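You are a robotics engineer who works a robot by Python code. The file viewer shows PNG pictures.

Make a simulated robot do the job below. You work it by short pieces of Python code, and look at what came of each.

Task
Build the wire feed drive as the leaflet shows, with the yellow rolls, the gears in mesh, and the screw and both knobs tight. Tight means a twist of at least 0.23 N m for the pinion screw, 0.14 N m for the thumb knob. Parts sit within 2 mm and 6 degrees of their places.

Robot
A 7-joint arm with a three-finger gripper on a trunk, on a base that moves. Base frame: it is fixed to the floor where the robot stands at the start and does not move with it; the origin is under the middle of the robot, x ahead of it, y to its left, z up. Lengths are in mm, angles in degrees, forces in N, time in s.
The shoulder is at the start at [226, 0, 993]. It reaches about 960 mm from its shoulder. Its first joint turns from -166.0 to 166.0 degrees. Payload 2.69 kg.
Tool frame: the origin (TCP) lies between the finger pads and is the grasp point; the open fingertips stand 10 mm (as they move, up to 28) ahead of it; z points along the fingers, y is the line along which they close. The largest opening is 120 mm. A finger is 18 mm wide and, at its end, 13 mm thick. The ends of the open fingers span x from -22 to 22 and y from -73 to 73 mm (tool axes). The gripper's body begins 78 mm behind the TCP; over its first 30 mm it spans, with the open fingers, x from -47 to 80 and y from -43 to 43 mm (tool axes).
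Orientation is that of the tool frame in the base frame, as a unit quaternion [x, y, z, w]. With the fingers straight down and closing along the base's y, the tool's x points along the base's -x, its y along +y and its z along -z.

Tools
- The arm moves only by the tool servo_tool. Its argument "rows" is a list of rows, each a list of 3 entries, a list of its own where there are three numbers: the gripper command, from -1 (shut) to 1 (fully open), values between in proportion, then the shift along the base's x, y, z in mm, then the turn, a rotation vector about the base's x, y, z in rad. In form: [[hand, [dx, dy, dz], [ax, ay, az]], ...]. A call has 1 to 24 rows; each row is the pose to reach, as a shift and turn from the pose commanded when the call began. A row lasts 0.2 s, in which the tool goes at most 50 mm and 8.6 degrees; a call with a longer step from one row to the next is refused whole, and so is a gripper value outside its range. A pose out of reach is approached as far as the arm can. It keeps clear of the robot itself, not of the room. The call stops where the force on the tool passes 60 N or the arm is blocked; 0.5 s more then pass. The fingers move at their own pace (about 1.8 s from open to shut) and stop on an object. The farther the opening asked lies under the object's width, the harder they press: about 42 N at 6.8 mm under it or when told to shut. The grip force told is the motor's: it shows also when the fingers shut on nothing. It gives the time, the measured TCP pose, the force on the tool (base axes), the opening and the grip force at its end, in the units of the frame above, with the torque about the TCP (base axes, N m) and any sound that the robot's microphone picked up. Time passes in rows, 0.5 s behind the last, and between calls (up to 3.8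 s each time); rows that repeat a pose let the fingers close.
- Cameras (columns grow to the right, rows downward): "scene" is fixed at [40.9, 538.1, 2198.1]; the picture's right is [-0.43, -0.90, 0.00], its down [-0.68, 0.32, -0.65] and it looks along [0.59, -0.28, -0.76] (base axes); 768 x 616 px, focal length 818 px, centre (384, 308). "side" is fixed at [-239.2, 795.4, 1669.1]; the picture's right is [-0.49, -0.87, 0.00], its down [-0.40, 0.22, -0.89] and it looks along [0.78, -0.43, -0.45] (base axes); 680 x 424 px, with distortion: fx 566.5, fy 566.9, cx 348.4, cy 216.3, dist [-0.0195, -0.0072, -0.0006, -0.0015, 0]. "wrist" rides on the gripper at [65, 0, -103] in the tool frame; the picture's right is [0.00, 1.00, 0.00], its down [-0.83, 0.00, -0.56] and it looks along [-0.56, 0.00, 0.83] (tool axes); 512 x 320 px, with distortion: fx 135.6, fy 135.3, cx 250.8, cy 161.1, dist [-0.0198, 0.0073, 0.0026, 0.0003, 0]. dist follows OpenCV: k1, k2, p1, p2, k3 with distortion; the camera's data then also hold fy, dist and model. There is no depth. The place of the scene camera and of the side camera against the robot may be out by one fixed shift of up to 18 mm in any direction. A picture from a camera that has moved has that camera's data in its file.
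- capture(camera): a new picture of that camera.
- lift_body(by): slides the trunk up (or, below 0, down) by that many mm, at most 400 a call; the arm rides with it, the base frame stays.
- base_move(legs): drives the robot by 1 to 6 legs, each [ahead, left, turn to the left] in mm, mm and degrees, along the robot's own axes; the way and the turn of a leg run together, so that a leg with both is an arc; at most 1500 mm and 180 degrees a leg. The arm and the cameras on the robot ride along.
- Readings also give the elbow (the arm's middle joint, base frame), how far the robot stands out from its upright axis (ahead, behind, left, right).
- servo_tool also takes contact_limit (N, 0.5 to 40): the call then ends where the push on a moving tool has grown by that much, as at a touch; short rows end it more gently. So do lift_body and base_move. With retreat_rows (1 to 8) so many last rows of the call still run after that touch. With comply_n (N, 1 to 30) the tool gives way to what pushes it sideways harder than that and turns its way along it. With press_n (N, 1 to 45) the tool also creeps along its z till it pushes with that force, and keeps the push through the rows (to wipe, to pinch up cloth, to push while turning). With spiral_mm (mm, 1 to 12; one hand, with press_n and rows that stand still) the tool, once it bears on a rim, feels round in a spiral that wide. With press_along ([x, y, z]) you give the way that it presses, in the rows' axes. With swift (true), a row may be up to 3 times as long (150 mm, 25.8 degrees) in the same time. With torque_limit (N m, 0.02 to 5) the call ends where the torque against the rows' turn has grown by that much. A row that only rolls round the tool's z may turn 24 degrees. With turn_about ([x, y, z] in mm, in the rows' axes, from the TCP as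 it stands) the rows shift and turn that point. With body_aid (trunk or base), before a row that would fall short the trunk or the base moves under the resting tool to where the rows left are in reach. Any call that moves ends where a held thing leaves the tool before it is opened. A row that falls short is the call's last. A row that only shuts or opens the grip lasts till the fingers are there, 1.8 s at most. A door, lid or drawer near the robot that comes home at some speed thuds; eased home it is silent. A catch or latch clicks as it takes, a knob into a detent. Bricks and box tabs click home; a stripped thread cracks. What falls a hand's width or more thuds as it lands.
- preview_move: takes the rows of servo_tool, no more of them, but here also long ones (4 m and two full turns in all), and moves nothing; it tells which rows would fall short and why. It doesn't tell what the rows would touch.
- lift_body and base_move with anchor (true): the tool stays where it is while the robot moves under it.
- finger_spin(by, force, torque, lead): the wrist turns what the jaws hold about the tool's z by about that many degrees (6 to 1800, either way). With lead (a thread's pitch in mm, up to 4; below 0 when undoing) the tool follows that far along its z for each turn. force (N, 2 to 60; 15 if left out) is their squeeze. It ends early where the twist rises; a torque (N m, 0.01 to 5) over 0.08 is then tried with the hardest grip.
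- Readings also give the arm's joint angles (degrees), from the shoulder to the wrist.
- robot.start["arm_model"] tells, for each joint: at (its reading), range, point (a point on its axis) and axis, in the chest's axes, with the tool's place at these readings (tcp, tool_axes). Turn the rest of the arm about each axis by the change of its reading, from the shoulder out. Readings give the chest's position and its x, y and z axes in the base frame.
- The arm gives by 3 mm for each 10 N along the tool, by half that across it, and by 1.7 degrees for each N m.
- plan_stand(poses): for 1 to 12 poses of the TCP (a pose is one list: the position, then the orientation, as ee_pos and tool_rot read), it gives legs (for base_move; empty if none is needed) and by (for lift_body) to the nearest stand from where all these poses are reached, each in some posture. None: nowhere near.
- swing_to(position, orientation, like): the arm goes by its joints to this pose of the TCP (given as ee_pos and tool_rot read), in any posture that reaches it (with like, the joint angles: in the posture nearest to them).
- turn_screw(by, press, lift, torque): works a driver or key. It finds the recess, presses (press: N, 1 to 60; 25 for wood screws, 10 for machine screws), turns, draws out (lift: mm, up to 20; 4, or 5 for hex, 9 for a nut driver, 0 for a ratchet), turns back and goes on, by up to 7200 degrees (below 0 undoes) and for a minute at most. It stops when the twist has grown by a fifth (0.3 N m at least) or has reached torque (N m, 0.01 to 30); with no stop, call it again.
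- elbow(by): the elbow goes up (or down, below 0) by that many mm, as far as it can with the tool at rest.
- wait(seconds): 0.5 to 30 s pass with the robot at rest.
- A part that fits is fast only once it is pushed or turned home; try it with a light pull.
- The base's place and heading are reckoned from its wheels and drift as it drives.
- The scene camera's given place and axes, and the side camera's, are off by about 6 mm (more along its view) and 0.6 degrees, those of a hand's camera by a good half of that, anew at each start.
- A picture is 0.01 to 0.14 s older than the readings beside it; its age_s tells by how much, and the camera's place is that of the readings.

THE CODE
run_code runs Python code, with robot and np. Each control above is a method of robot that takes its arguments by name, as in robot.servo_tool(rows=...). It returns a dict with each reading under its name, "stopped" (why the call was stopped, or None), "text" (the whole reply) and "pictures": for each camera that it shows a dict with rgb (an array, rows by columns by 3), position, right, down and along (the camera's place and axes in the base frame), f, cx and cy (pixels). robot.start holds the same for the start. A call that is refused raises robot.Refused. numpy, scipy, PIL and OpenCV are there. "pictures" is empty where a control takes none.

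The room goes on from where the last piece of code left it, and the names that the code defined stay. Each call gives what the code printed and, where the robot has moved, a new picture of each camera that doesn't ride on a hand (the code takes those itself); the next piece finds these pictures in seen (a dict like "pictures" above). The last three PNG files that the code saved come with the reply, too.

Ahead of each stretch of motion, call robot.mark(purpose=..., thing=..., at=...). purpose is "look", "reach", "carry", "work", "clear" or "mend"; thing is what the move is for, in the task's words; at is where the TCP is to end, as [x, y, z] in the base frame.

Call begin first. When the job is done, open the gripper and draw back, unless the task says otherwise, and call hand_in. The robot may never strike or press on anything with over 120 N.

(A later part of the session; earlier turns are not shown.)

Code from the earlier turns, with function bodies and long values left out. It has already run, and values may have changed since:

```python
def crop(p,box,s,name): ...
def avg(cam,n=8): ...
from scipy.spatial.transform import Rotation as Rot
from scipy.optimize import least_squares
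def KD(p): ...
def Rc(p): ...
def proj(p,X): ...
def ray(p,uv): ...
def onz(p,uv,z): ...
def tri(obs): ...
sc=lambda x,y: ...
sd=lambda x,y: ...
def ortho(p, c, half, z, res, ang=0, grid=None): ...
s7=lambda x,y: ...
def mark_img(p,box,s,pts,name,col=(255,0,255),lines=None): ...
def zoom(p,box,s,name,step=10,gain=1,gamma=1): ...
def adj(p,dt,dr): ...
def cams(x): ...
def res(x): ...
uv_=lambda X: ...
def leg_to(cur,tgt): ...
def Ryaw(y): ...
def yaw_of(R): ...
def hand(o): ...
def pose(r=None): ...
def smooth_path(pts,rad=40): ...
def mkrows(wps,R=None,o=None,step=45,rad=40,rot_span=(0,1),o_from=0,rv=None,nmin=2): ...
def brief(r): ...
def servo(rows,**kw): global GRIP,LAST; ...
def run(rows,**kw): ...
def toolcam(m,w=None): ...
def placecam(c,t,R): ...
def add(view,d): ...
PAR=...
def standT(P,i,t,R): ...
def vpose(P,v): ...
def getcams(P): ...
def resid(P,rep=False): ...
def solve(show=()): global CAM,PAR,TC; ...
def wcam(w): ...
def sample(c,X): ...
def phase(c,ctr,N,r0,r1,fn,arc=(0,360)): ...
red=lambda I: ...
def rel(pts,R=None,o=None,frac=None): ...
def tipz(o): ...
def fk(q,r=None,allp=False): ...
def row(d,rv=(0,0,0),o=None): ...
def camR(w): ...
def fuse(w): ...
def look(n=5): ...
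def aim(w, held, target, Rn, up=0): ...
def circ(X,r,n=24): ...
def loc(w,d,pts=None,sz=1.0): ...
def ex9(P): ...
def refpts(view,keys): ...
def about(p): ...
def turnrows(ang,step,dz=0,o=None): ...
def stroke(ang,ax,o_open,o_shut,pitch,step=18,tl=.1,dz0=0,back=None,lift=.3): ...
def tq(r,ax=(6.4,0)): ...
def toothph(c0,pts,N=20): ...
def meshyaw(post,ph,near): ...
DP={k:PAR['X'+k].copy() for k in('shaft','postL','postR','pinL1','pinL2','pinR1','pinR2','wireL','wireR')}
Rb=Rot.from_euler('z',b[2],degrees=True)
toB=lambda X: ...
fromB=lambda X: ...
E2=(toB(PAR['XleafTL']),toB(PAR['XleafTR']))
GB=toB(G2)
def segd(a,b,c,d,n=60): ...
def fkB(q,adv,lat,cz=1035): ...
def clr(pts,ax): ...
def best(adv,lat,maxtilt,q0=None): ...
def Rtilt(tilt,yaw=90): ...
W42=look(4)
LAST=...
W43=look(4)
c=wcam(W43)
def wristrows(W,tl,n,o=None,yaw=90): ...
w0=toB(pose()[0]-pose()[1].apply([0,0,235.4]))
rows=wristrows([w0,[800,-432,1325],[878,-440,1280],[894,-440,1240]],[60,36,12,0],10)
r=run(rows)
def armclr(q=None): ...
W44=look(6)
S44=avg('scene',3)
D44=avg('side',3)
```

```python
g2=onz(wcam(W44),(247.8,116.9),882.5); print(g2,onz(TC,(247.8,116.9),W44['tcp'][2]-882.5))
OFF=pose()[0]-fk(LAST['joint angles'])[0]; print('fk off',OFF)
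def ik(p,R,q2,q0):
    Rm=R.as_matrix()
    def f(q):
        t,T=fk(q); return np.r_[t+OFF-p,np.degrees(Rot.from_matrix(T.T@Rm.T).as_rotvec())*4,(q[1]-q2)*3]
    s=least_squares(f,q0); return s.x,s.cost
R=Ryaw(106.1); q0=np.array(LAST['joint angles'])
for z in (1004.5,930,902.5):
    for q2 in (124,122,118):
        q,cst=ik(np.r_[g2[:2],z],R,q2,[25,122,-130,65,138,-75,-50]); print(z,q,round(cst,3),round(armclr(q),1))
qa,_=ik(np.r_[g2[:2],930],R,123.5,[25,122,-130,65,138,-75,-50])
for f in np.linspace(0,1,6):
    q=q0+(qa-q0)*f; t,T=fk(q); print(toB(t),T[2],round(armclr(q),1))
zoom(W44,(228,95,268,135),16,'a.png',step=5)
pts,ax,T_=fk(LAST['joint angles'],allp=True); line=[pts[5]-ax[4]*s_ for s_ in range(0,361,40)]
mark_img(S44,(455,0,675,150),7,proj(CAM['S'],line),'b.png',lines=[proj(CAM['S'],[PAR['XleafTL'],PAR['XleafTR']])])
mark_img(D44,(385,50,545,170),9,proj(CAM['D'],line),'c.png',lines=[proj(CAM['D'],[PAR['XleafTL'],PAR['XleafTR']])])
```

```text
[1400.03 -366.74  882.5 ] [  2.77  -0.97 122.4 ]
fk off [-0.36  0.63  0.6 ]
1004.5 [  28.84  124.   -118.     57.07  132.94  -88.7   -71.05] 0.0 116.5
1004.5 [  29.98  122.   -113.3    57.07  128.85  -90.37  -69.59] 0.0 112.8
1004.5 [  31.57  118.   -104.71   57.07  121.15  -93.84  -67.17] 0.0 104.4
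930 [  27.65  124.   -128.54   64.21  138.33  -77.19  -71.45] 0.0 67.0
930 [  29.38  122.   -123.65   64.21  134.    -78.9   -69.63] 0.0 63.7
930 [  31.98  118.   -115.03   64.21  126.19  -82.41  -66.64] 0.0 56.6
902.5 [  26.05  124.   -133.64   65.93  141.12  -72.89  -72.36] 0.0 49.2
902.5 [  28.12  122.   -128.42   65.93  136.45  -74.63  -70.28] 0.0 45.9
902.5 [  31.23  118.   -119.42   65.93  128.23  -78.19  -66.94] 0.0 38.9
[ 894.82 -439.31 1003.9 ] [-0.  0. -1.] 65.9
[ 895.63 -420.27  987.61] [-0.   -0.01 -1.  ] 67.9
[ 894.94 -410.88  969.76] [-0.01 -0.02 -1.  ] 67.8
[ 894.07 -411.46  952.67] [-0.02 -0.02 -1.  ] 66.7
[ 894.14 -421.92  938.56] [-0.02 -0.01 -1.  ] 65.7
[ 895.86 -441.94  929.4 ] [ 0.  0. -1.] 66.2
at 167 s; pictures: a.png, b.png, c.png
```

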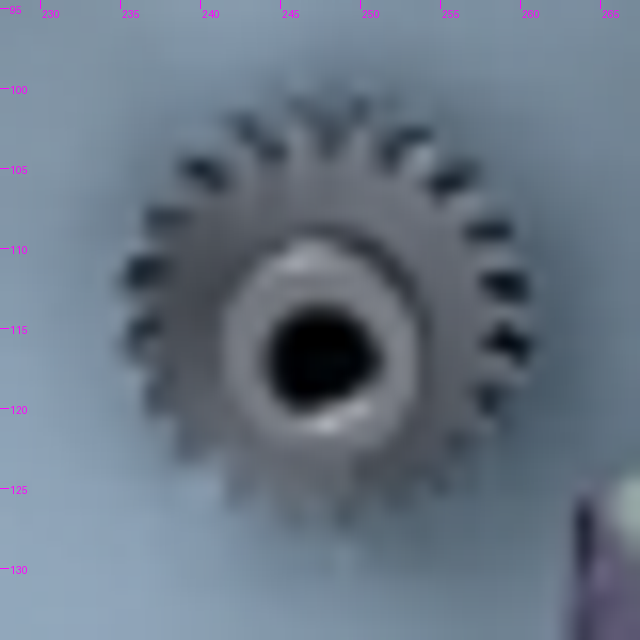

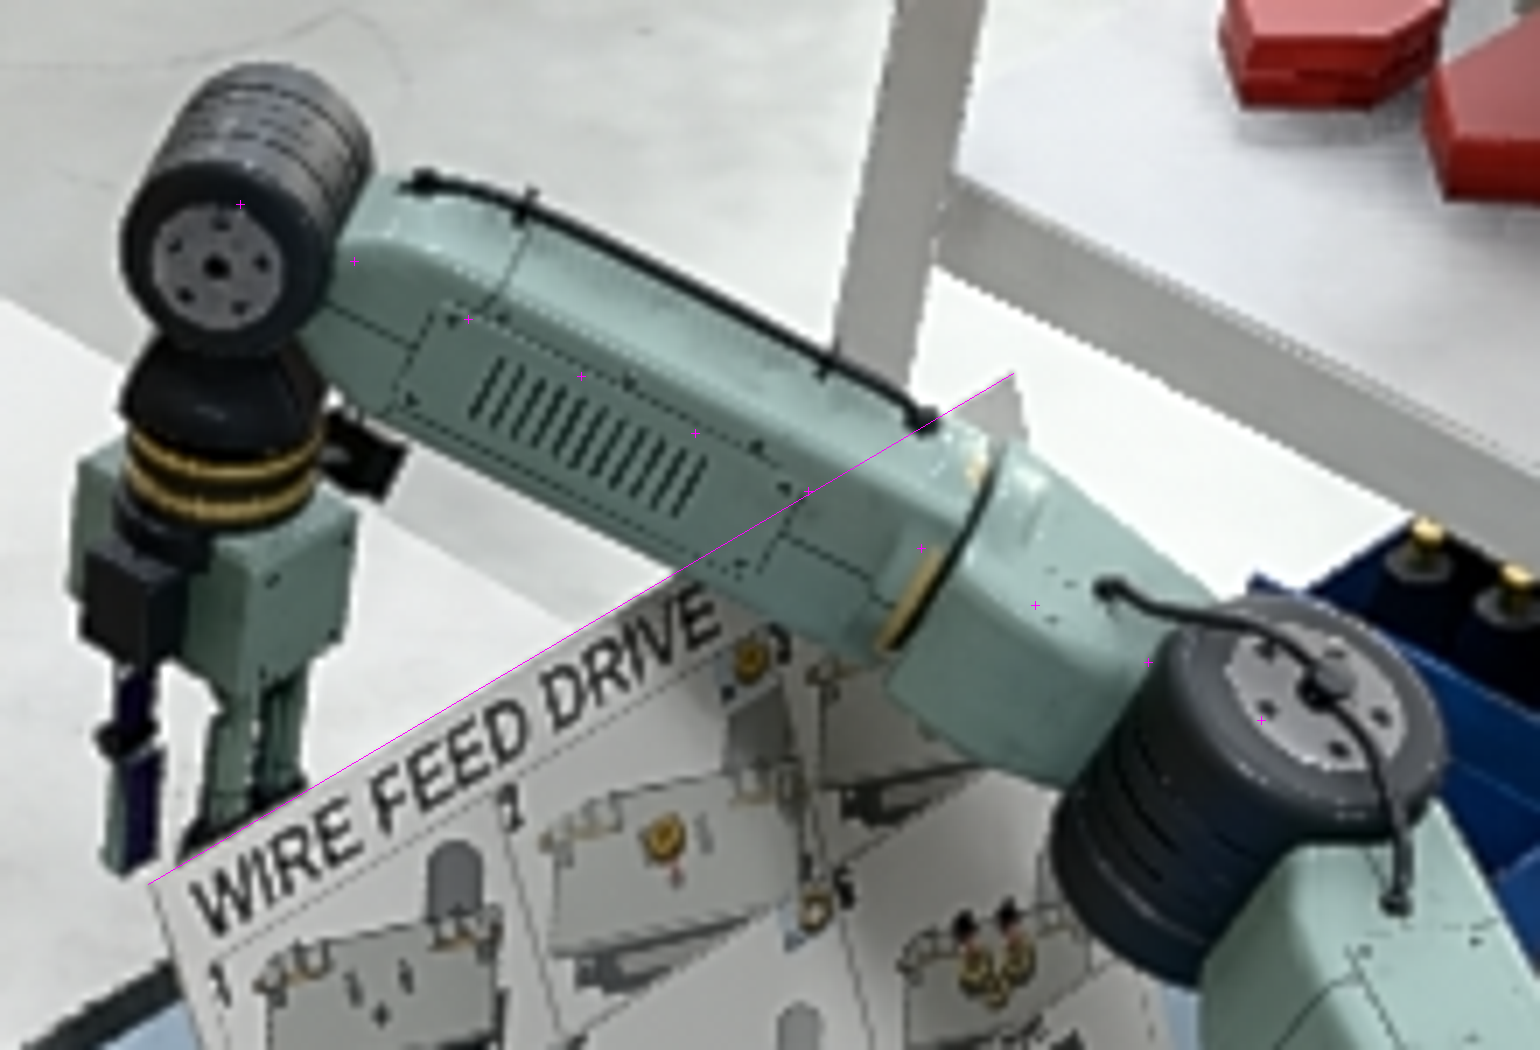

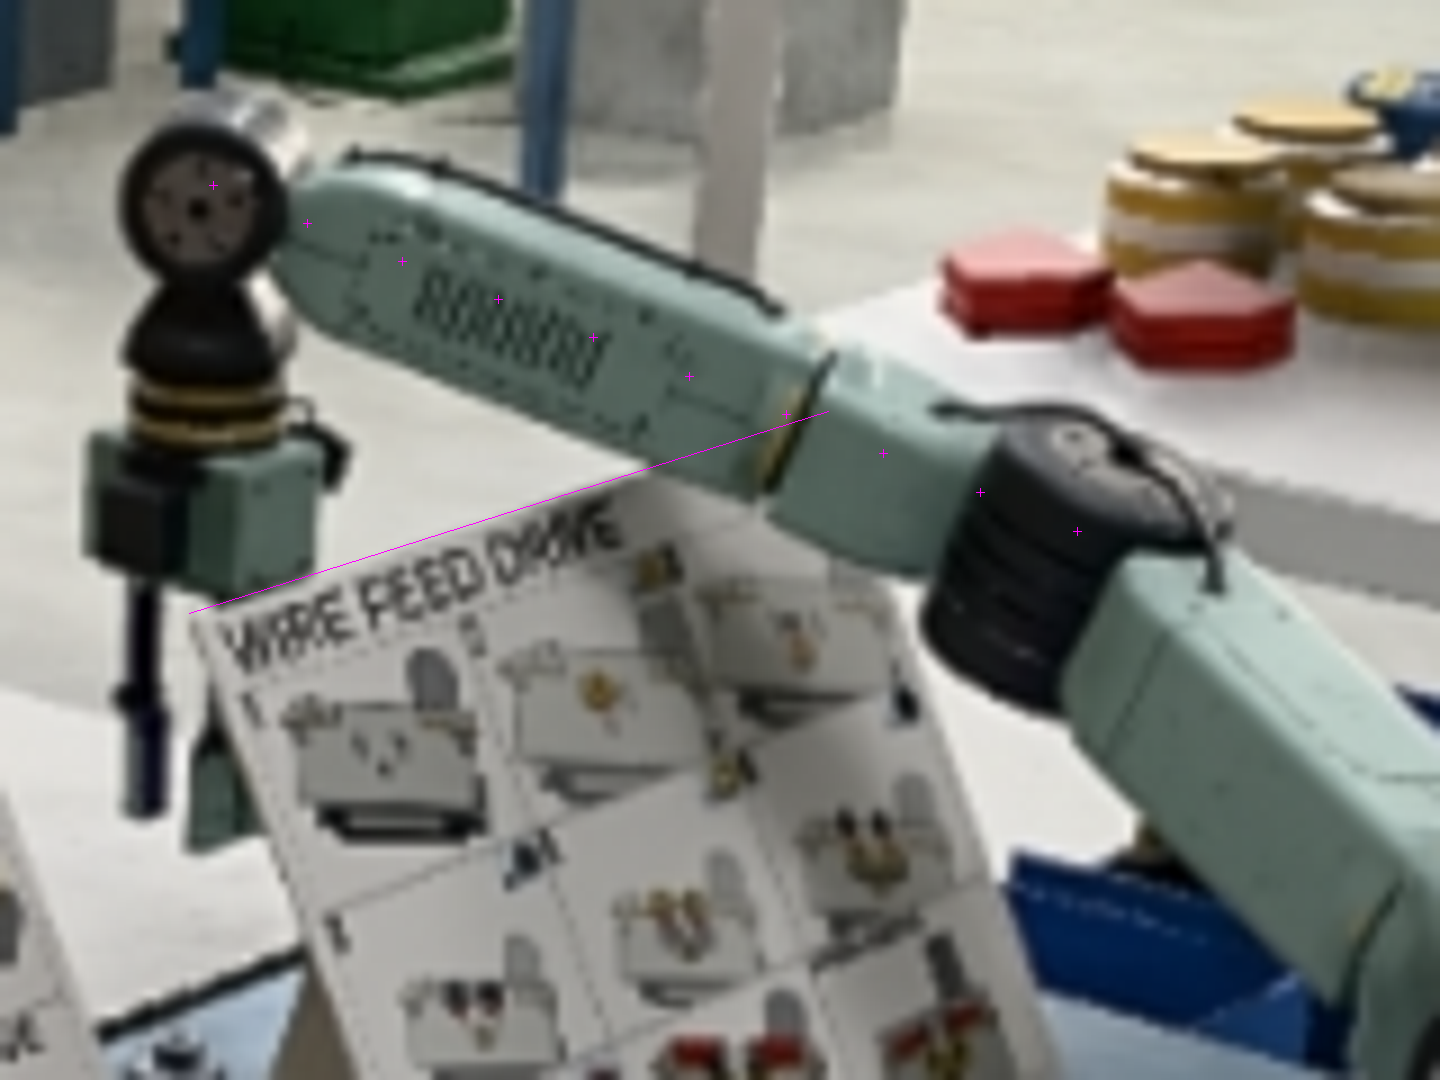

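```python
def swing(p,R,q2=123.5):
    global LAST
    q,cst=ik(np.array(p,float),R,q2,[27,122,-125,62,136,-80,-71])
    r=robot.swing_to(position=[float(x) for x in p],orientation=[float(x) for x in R.as_quat()],like=[float(x) for x in q]); LAST=r; brief(r); print('wanted',q,'forearm axis to edge',armclr(),r['chest position']); return r
r=swing([g2[0]+.4,g2[1],988],R)
```

```text
t 168.5 pos [1400.0, -367.8, 987.5] yaw 106.3 tilt [0.07 0.09] F [0.1, -0.3, 0.3] M [0.0, 0.0, 0.03] open 31.3 gf 0.1 
   q [32.1, 117.1, -104.9, 58.5, 120.6, -92.4, -66.7] elbow [1102.8, -572.5, 1189.3] stopped: None
wanted [  29.19  123.5  -118.94   58.85  133.03  -86.57  -70.61] forearm axis to edge 92.98228659164748 [686.9, -542.1, 1035.3]
at 169 s; pictures: scene, side
```

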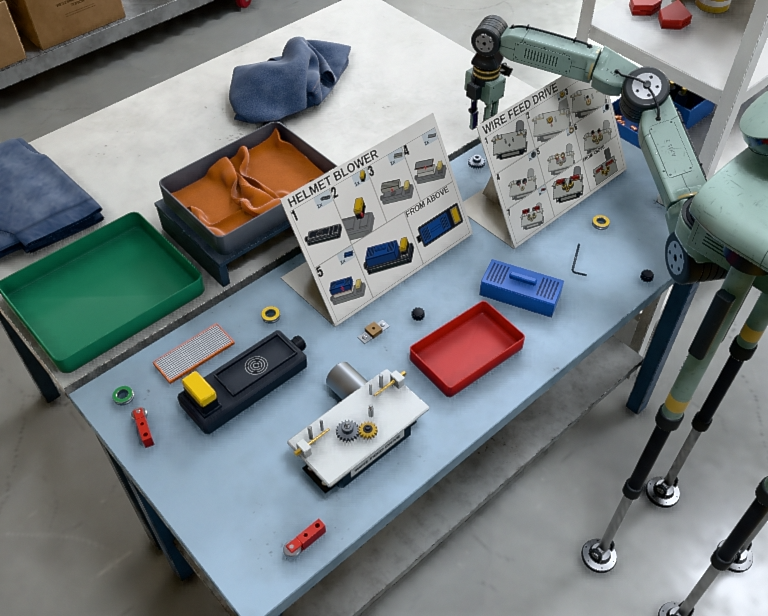

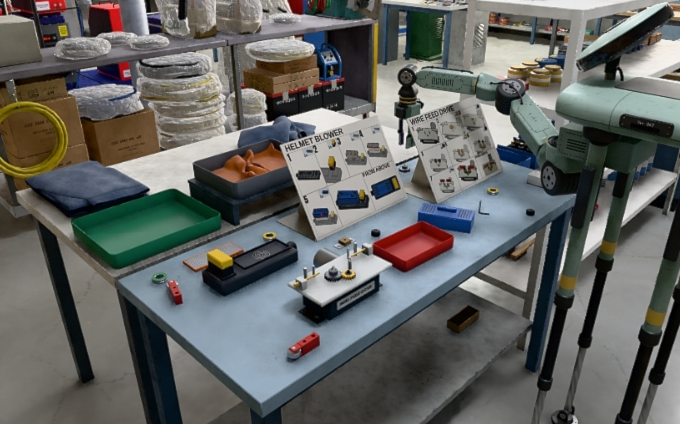

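```python
def elb(by):
    global LAST
    r=robot.elbow(by=by); LAST=r; brief(r); print('forearm axis to edge',armclr(),r['chest position']); return r
r=elb(45)
r=servo([row([0,0,-25]),row([0,0,-45])]); print('forearm axis to edge',armclr(),r['chest position'])
W45=look(6); zoom(W45,(212,95,282,165),12,'a.png',step=5,gamma=.7)
```

```text
t 169.2 pos [1400.7, -366.4, 988.0] yaw 106.3 tilt [0.07 0.09] F [-0.2, -0.7, 0.4] M [0.01, -0.03, 0.03] open 31.3 gf 0.0 
   q [30.2, 121.4, -114.2, 58.5, 128.9, -88.6, -69.4] elbow [1096.0, -561.8, 1209.4] stopped: None
   >> out of reach, approached as far as the arm can: row 1
forearm axis to edge 101.0428766632624 [686.8, -542.1, 1035.3]
t 170.1 pos [1400.6, -367.0, 943.5] yaw 106.3 tilt [0.07 0.09] F [0.0, 0.6, 1.0] M [-0.01, -0.01, 0.0] open 31.3 gf 0.1 
   q [33.4, 115.0, -107.0, 63.2, 119.8, -87.3, -65.0] elbow [1107.1, -581.8, 1177.1] stopped: None
   >> joints allow a turn about the tool's z of: [240.0, -110.0]
forearm axis to edge 59.518665970249785 [686.4, -543.0, 1035.1]
look: tcp [1400.26 -366.43  943.82] yaw 106.18 tilt [0.17 0.08]
at 170 s; pictures: scene, side, a.png
```

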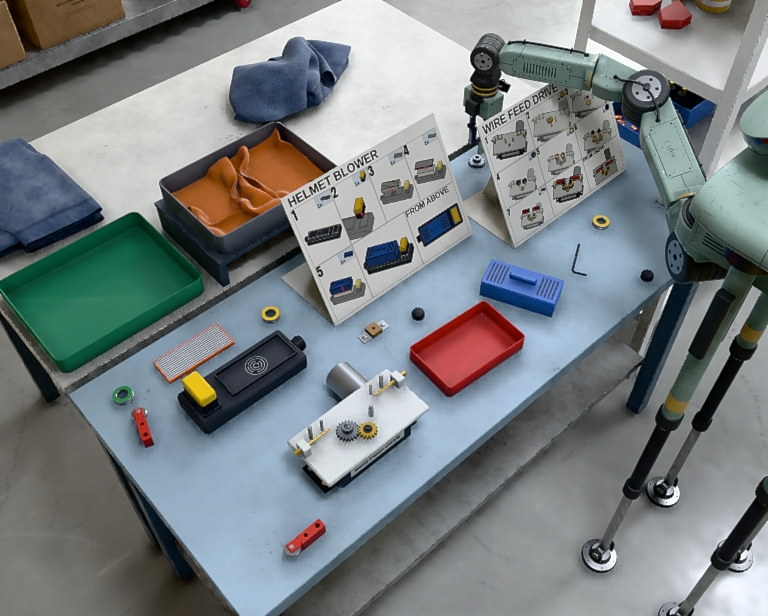

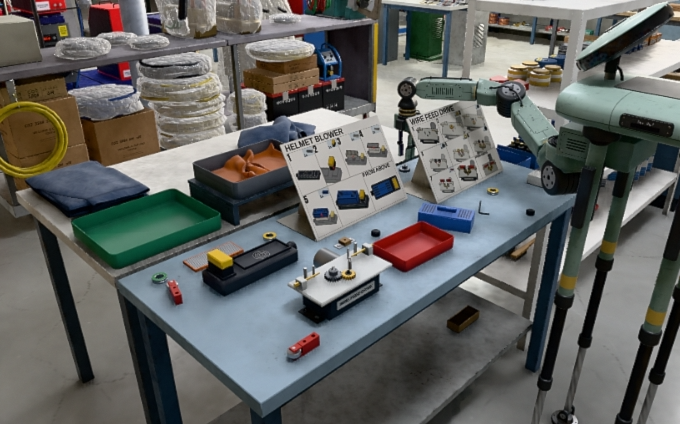

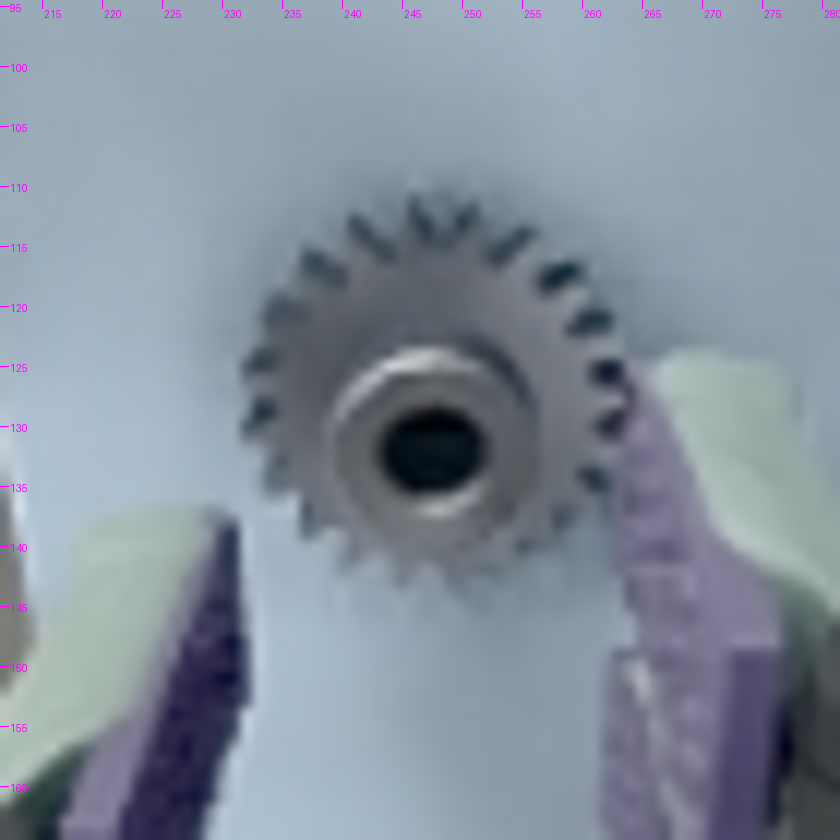

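```python
st=onz(TC,(247.5,132),W45['tcp'][2]-882.5); g2=W45['tcp']+W45['R'].apply(st); print(st,g2)
L0=dict(LAST)
for adv,lat in ((0,0),(40,0),(80,0),(40,-50),(40,-100),(0,-100)):
    LAST=dict(L0); LAST['chest position']=np.array(L0['chest position'])+Rb.apply([adv,lat,0]); out=[]
    for tl in (0,-3,-6):
        for q2 in (121.4,118):
            Rr=Rtilt(tl); q,cst=ik(np.r_[g2[:2],880.5]-Rr.apply([0,0,23]),Rr,q2,[27,122,-125,62,136,-80,-71]); out.append(round(armclr(q),1))
    print(adv,lat,out,toB(fk(q,allp=True)[0][3]))
LAST=L0
S45=avg('scene',3); D45=avg('side',3)
pts,ax,T_=fk(LAST['joint angles'],allp=True); line=[pts[5]-ax[4]*s_ for s_ in range(0,361,40)]
mark_img(D45,(385,60,545,180),9,proj(CAM['D'],line),'c.png',lines=[proj(CAM['D'],[PAR['XleafTL'],PAR['XleafTR']])])
c=wcam(W43); mark_img(W43,(400,220,512,320),10,[],'b.png',lines=[proj(c,np.linspace(PAR['XleafTL'],PAR['XleafTL']*.6+PAR['XleafTR']*.4,20)+[0,0,dz]) for dz in (0,10)])
```

```text
[ 0.81 -0.34 61.32] [1400.98 -367.03  882.5 ]
0 0 [np.float64(45.4), np.float64(39.3), np.float64(47.9), np.float64(41.3), np.float64(49.9), np.float64(42.6)] [ 573.34 -518.94 1183.98]
40 0 [np.float64(47.9), np.float64(41.6), np.float64(50.7), np.float64(43.8), np.float64(52.9), np.float64(45.4)] [ 588.74 -568.03 1190.29]
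80 0 [np.float64(50.5), np.float64(44.0), np.float64(53.5), np.float64(46.4), np.float64(56.0), np.float64(48.2)] [ 604.65 -602.9  1194.19]
40 -50 [np.float64(49.6), np.float64(43.2), np.float64(52.3), np.float64(45.3), np.float64(54.5), np.float64(46.9)] [ 600.07 -594.85 1190.33]
40 -100 [np.float64(51.3), np.float64(44.8), np.float64(53.9), np.float64(46.9), np.float64(56.0), np.float64(48.3)] [ 611.21 -616.69 1189.9 ]
0 -100 [np.float64(47.5), np.float64(41.4), np.float64(49.8), np.float64(43.2), np.float64(51.3), np.float64(44.3)] [ 586.91 -565.9  1183.29]
at 170 s; pictures: c.png, b.png
```

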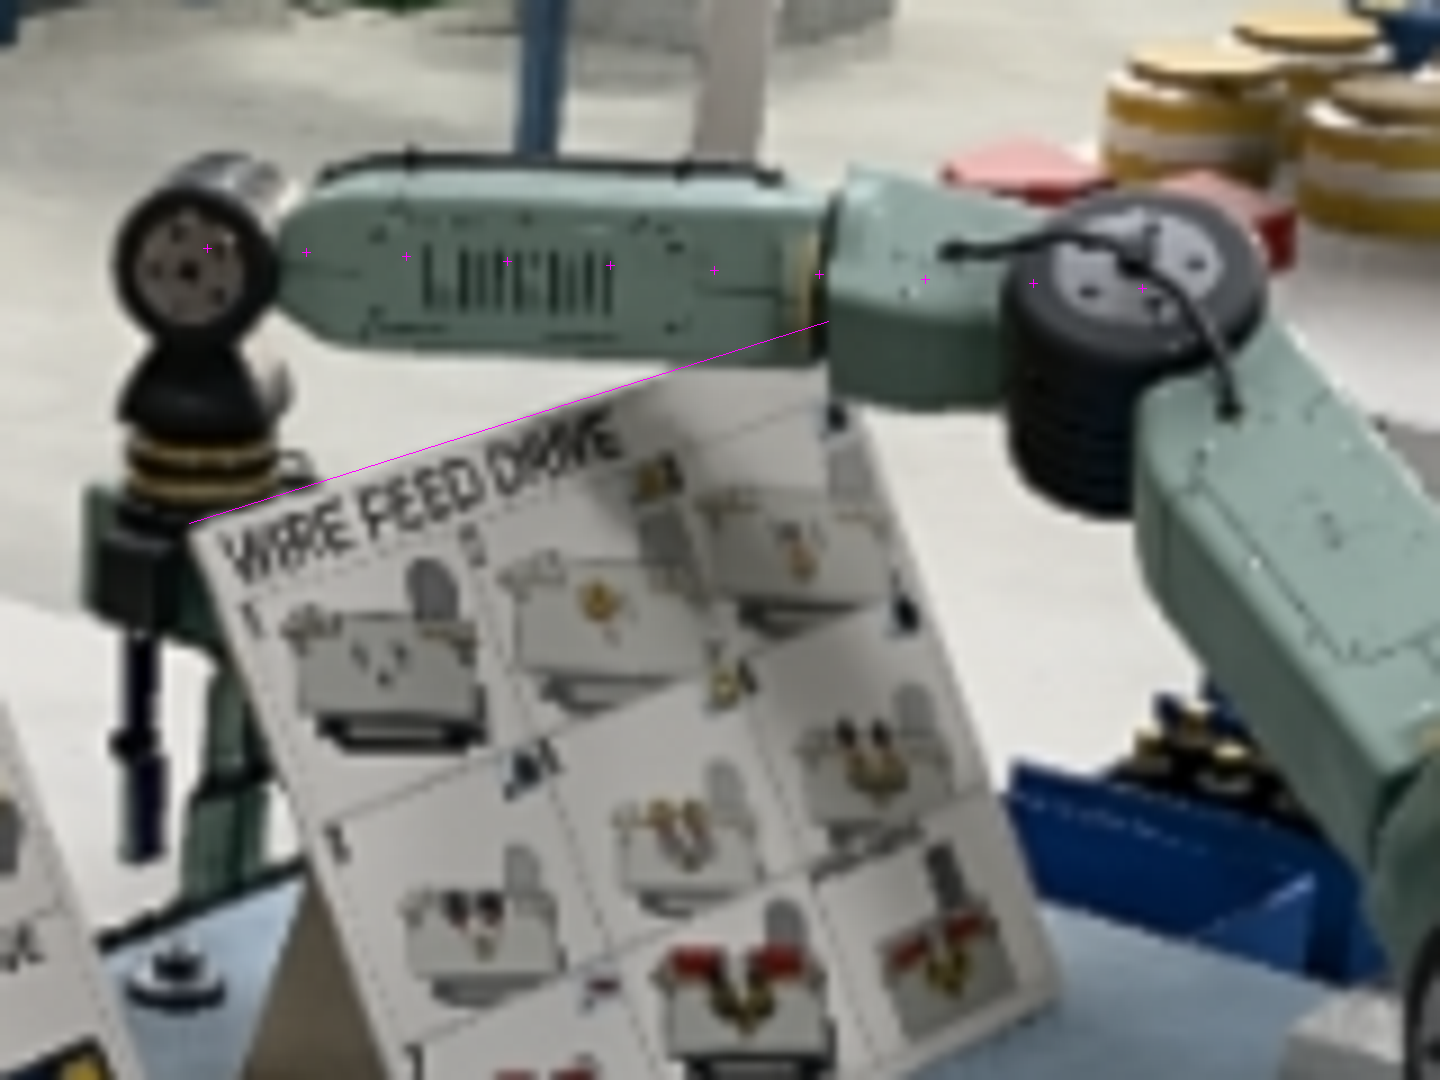

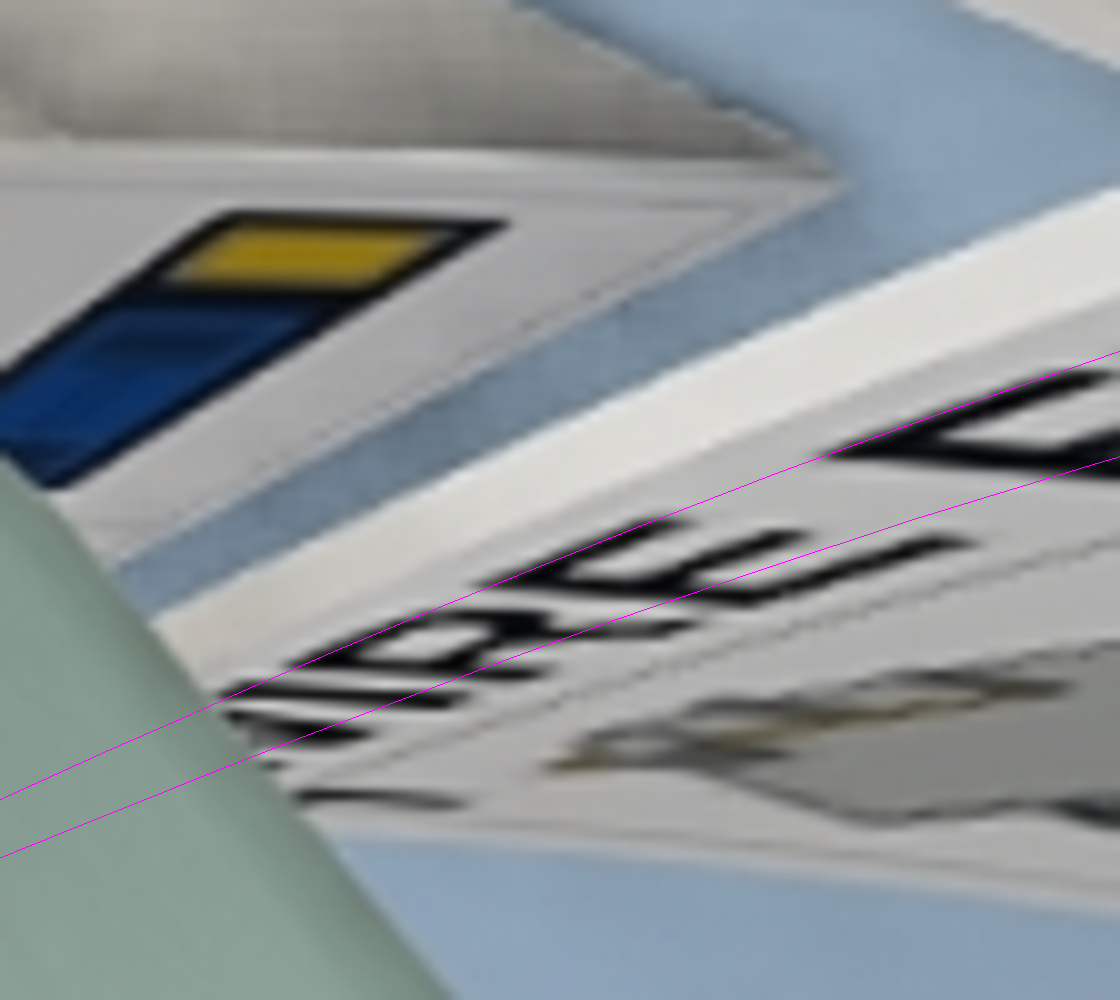

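```python
r=elb(45)
d=W45['R'].apply([st[0],st[1]-.4,0]); d[2]=-25
r=servo([row(d)]); print('forearm axis to edge',armclr())
r=elb(45)
r=servo([row([0,0,0],o=28)]); print('forearm axis to edge',armclr())
W46=look(6); zoom(W46,(212,100,282,170),12,'a.png',step=5,gamma=.7)
```

```text
t 171.0 pos [1400.7, -367.2, 943.1] yaw 106.3 tilt [0.07 0.09] F [-0.7, 0.4, 0.7] M [0.0, -0.03, 0.0] open 31.3 gf 0.0 
   q [28.5, 123.7, -125.4, 63.1, 136.5, -79.8, -71.1] elbow [1091.3, -552.4, 1218.1] stopped: None
forearm axis to edge 74.92079240217856 [686.8, -543.3, 1034.7]
t 171.7 pos [1400.9, -366.9, 917.8] yaw 106.3 tilt [0.16 0.02] F [0.1, 0.2, -0.2] M [0.0, -0.01, -0.01] open 31.3 gf 0.1 
   q [30.3, 120.0, -121.1, 64.6, 131.0, -79.1, -68.6] elbow [1101.1, -566.0, 1198.4] stopped: None
   >> joints allow a turn about the tool's z of: [240.0, -110.0]
forearm axis to edge 52.88249824324617
t 172.3 pos [1401.2, -366.5, 917.4] yaw 106.3 tilt [0.16 0.02] F [-0.2, -1.2, -0.1] M [-0.01, 0.01, 0.03] open 31.3 gf 0.1 
   q [28.4, 122.4, -126.5, 64.5, 136.0, -77.0, -70.6] elbow [1094.8, -557.0, 1208.2] stopped: None
   >> out of reach, approached as far as the arm can: row 1
forearm axis to edge 56.88412921609501 [686.7, -543.2, 1034.3]
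t 173.0 pos [1401.1, -367.2, 917.4] yaw 106.3 tilt [0.14 0.18] F [0.6, 0.2, 0.3] M [0.01, 0.0, -0.03] open 27.6 gf 0.0 
   q [28.6, 122.4, -126.4, 64.6, 135.9, -77.0, -70.6] elbow [1096.3, -555.3, 1212.2] stopped: None
   >> mean force: [-0.32, 0.29, -0.01]
   >> joints allow a turn about the tool's z of: [240.0, -110.0]
forearm axis to edge 56.844937653425376
look: tcp [1400.94 -367.05  918.04] yaw 106.29 tilt [0.05 0.18]
at 173 s; pictures: scene, side, a.png
```

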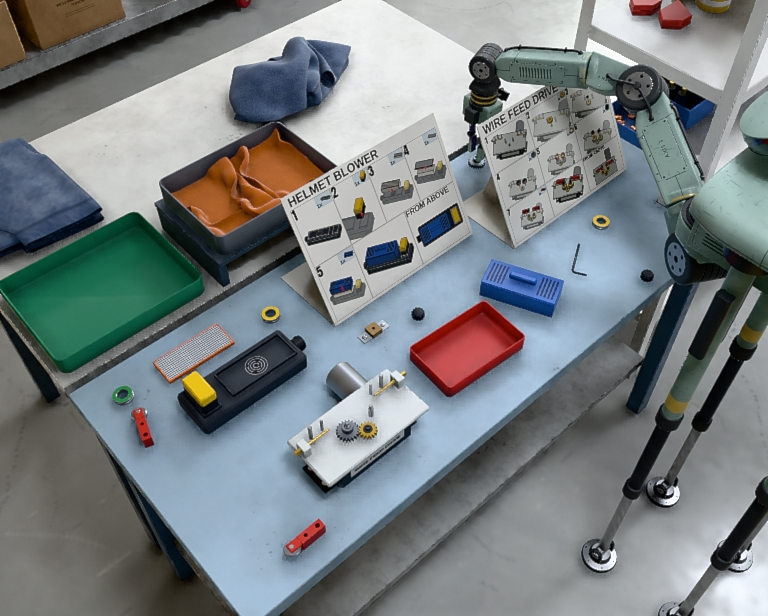

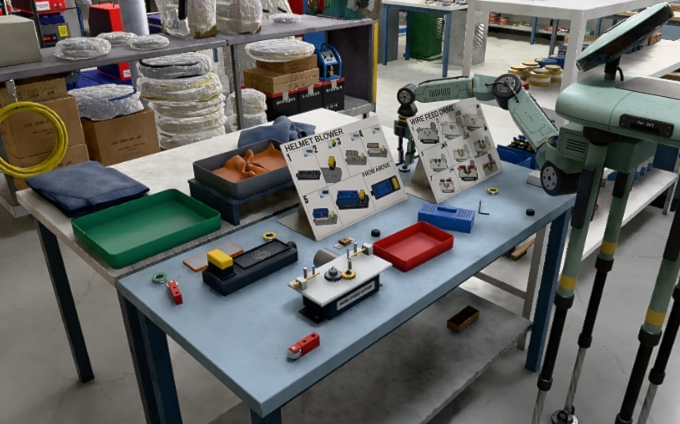

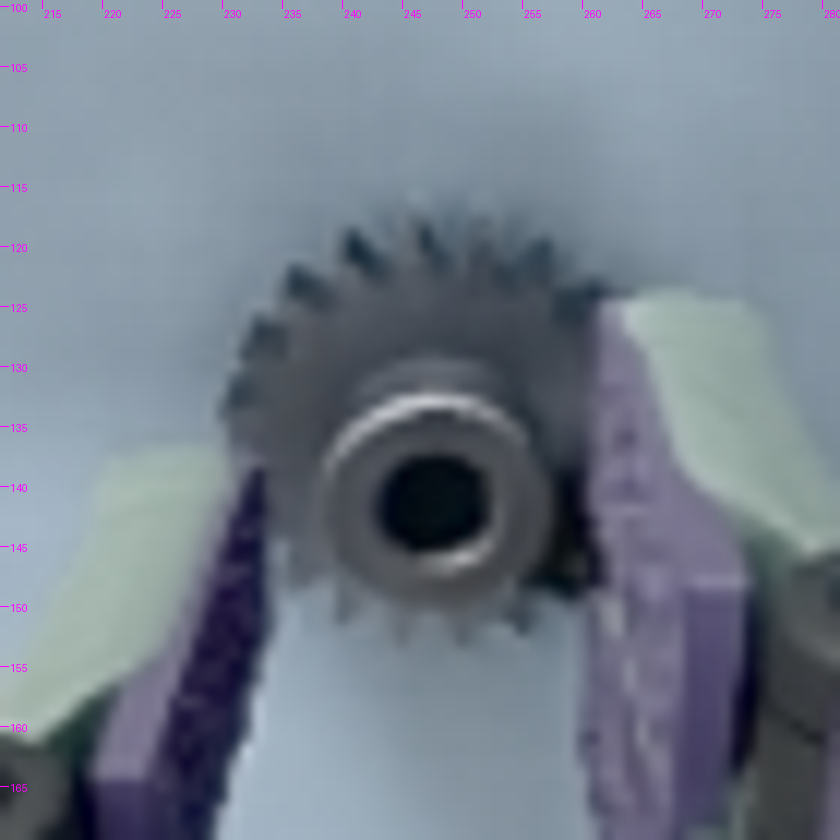

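```python
st=onz(TC,(247.8,141.4),W46['tcp'][2]-882.5); print(st)
d=W46['R'].apply([st[0]-.3,st[1]-.4,0]); d[2]=-15
r=servo([row(d)]); print('forearm axis to edge',armclr())
r=servo([row([0,0,0],o=15.5)]); print('forearm axis to edge',armclr())
W47=look(8); zoom(W47,(212,110,282,180),14,'a.png',step=5,gamma=.6)
D47=avg('side',3); mark_img(D47,(385,60,545,200),8,[],'c.png',lines=[proj(CAM['D'],[PAR['XleafTL'],PAR['XleafTR']])])
```

```text
[ 0.05  0.46 35.54]
t 173.7 pos [1400.6, -367.6, 902.7] yaw 106.3 tilt [0.07 0.09] F [0.1, 1.0, 0.3] M [-0.01, -0.01, 0.0] open 27.6 gf 0.1 
   q [29.6, 120.2, -124.3, 65.6, 132.8, -76.4, -69.1] elbow [1104.2, -559.7, 1202.4] stopped: None
   >> joints allow a turn about the tool's z of: [240.0, -110.0]
forearm axis to edge 43.2013947780892
t 174.4 pos [1400.4, -367.4, 902.7] yaw 106.3 tilt [0.07 0.09] F [0.6, 0.5, 0.2] M [0.03, 0.02, -0.01] open 21.0 gf 27.6 
   q [29.6, 120.3, -124.3, 65.6, 132.8, -76.4, -69.1] elbow [1102.1, -563.1, 1202.4] stopped: None
   >> mean force: [-0.06, 0.09, 0.02]
   >> joints allow a turn about the tool's z of: [240.0, -110.0]
forearm axis to edge 43.80803419690084
look: tcp [1400.34 -366.38  903.19] yaw 106.39 tilt [0.05 0.17]
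at 174 s; pictures: scene, side, a.png, c.png
```

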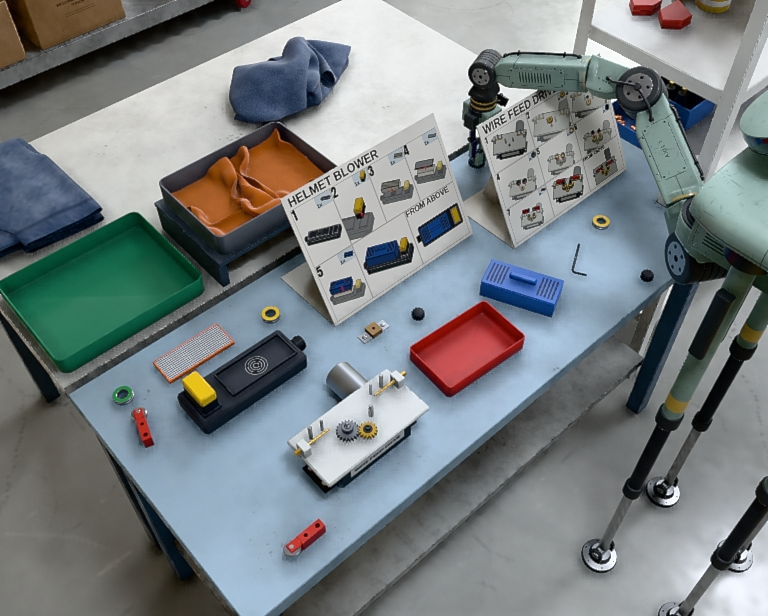

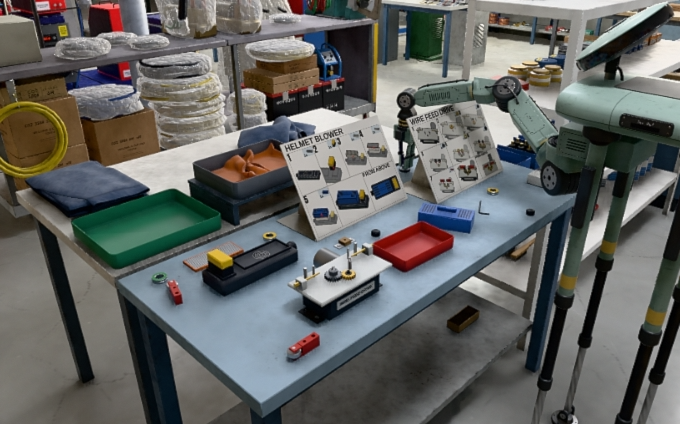

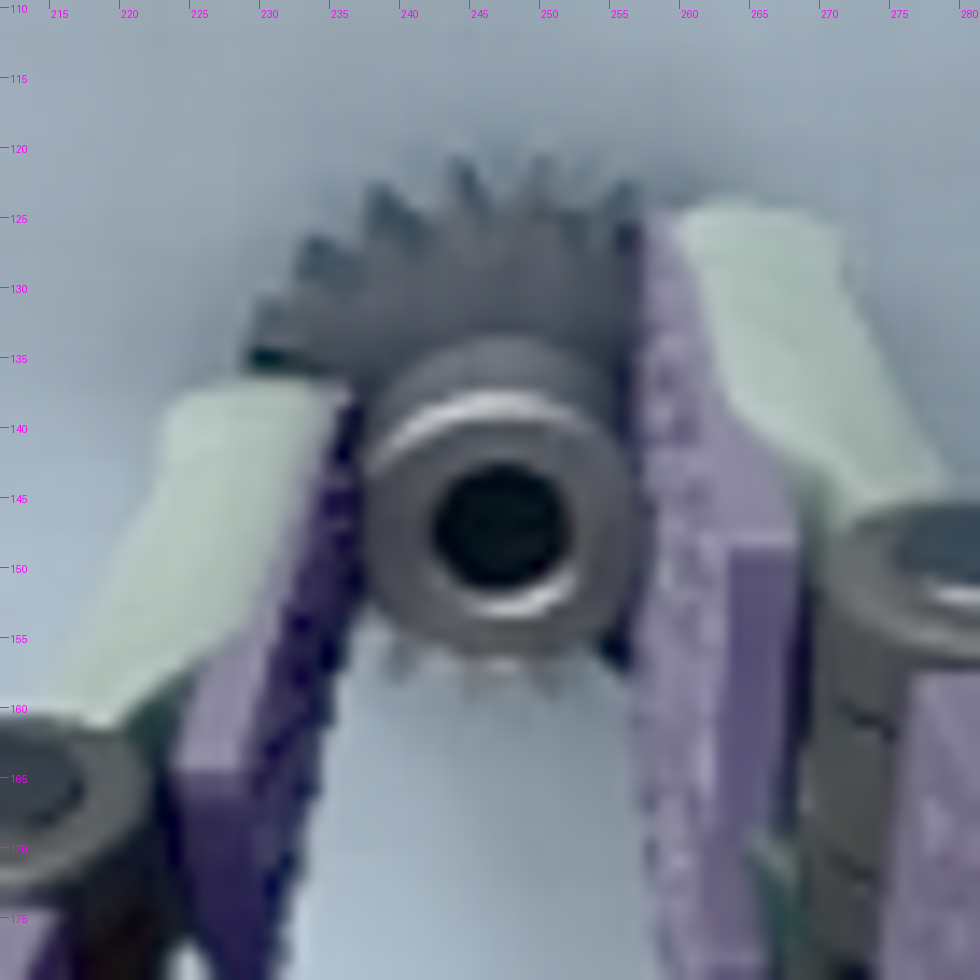

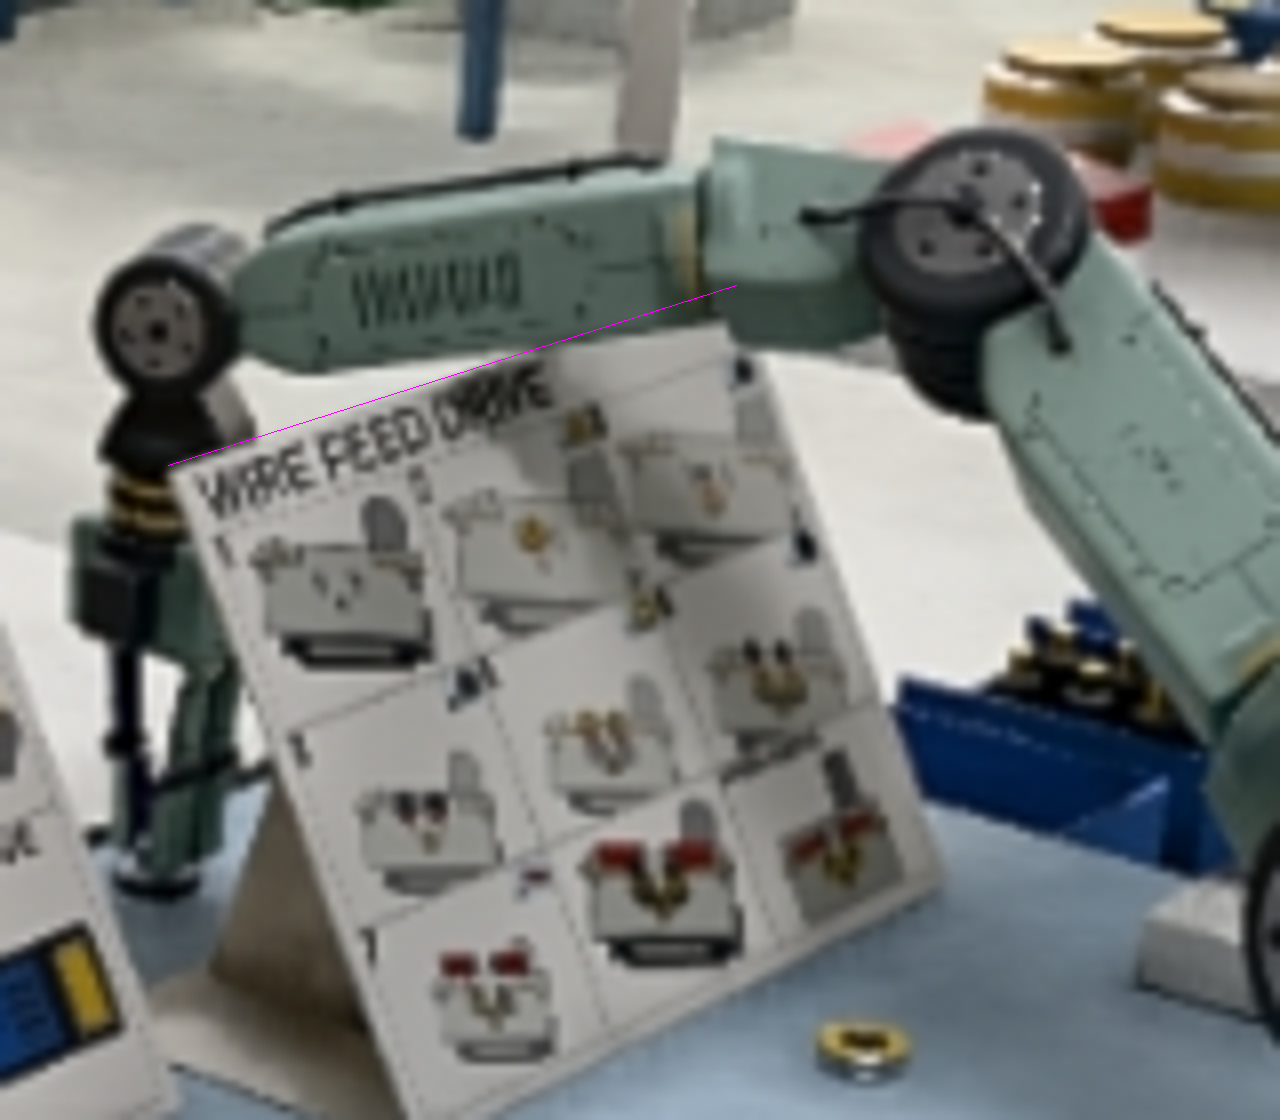

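```python
robot.mark(purpose='carry',thing='second gear',at=[785,213,977])
w0=toB(pose()[0]-pose()[1].apply([0,0,235.4]))
rows=[row([0,0,49]),row([0,0,98])]+wristrows([w0+[0,0,98],[882,-440,1285],[800,-432,1328],[700,-420,1345]],[0,10,36,58],10)
print(robot.preview_move(rows=rows)['text'])
r=run(rows); print(toB(r['ee_pos']),toB(r['elbow']))
if not r['stopped'] and r['ee_pos'][2]>1200 and r['opening']>19:
    r=robot.base_move(legs=[[-35,418,0]]); LAST=r; print(r['text'])
W48=look(8); zoom(W48,(212,110,282,180),14,'a.png',step=5,gamma=.6)
```

```text
hand axis to edge [131, 137, 141, 142, 142, 142, 143, 144, 146, 148]
every row is in reach
t 177.3 pos [1398.2, -345.3, 1221.7] yaw 106.1 tilt [46.7  13.39] F [-0.1, -0.1, -1.5] M [0.0, 0.0, 0.03] open 21.0 gf 25.3 
   q [52.1, 109.7, -59.6, 95.1, 70.2, -78.2, -42.0] elbow [1068.6, -687.1, 1172.8] stopped: None
   >> joints allow a turn about the tool's z of: [310.0, -130.0]
[ 899.89 -420.13 1221.7 ] [ 488.43 -657.12 1172.8 ]
t: 181.1
ee_pos: [1248.0, 48.3, 1220.8]
tool_rot: [0.7, -0.527, 0.29, -0.386]
force: [-0.4, -0.7, -0.9]
moment: [0.03, -0.01, 0.01]
opening: 21.0
grasp_force: 25.0
joint angles: [52.1, 109.6, -59.7, 95.1, 70.2, -78.2, -42.0]
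elbow: [920.8, -294.0, 1173.0]
trunk travel left (down, up): [-612.0, 1.0]
robot x, y, heading: [413.9, -186.6, 16.1]
stands out: [900.0, 306.0, 306.0, 314.0]
chest position: [536.4, -150.8, 1034.2]
chest axes: [[0.9608, 0.2771, -0.0002], [-0.2771, 0.9608, 0.0003], [0.0003, -0.0003, 1.0]]
look: tcp [1248.26   48.04 1220.91] yaw 106.01 tilt [46.66 13.4 ]
at 181 s; pictures: scene, side, a.png
```

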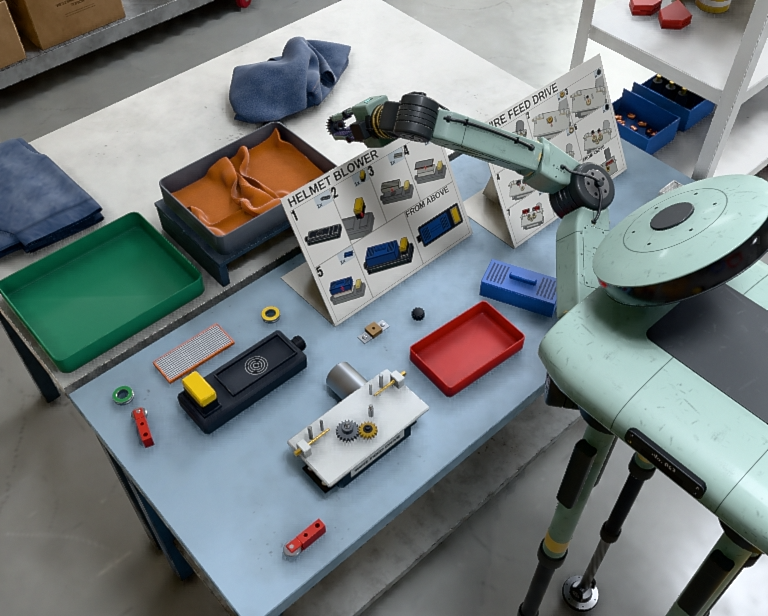

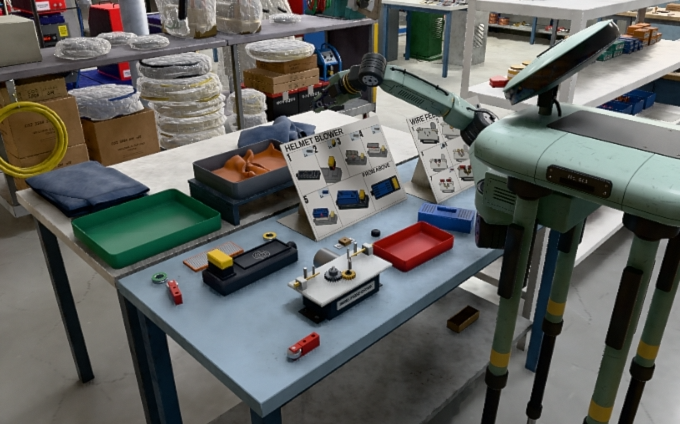

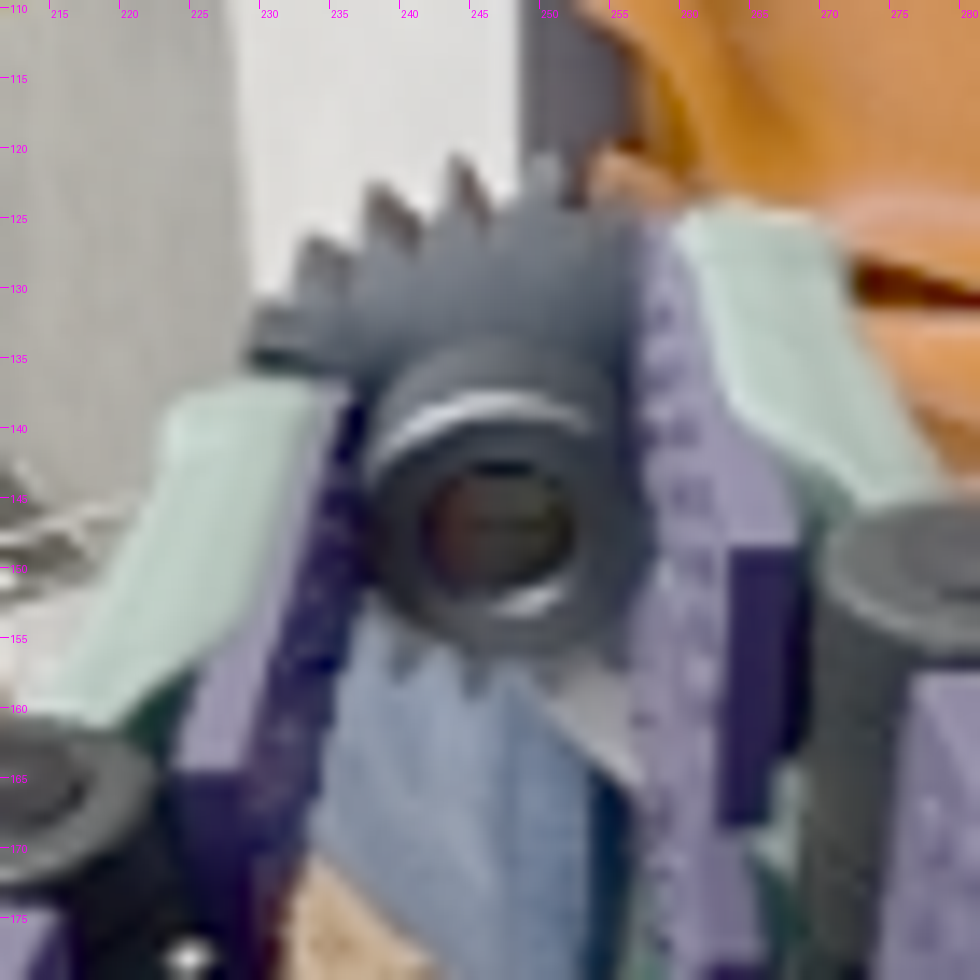

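```python
HG=onz(TC,(247.3,147.3),20.6); print(HG)
ph=toothph(HG,[((250.2,120.3),42.6),((244.2,120.4),42.6),((238.3,122.4),42.6),((245.3,159.3),32.6),((250.7,159.2),32.6),((240,158.1),32.6)]); print(ph)
PIN=17.5; yw=meshyaw('postR',ph,140); print(yw)
R=Ryaw(yw); p=DP['postR']-R.apply([HG[0],HG[1],0]); p[2]=1016
rows=mkrows([[p[0],p[1],1060],p],R,rad=35,rot_span=(0,.9),step=49); print(len(rows)); run(rows)
W49=look(8); zoom(W49,(0,0,512,320),3,'a.png',step=50); zoom(W49,(195,40,305,190),9,'b.png',gamma=.8,step=5)
```

```text
[ 0.63  0.22 20.6 ]
[np.float64(7.9), np.float64(8.4), np.float64(7.9), np.float64(7.3), np.float64(9.0), np.float64(5.6)] [np.float64(20.7), np.float64(20.7), np.float64(20.7), np.float64(22.2), np.float64(22.1), np.float64(22.2)]
7.706633484056724
138.6802893827798
13
t 184.3 pos [784.1, 213.1, 1016.1] yaw 138.7 tilt [ 0.11 -0.04] F [0.4, -0.6, -2.0] M [-0.01, -0.01, -0.02] open 21.0 gf 25.3 
   q [16.9, 112.6, -66.8, 118.9, 120.9, -97.8, -13.7] elbow [960.8, -93.5, 1186.2] stopped: None
   >> joints allow a turn about the tool's z of: [190.0, -160.0]
look: tcp [ 784.02  213.78 1016.02] yaw 138.55 tilt [0.25 0.07]
at 184 s; pictures: scene, side, a.png, b.png
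```

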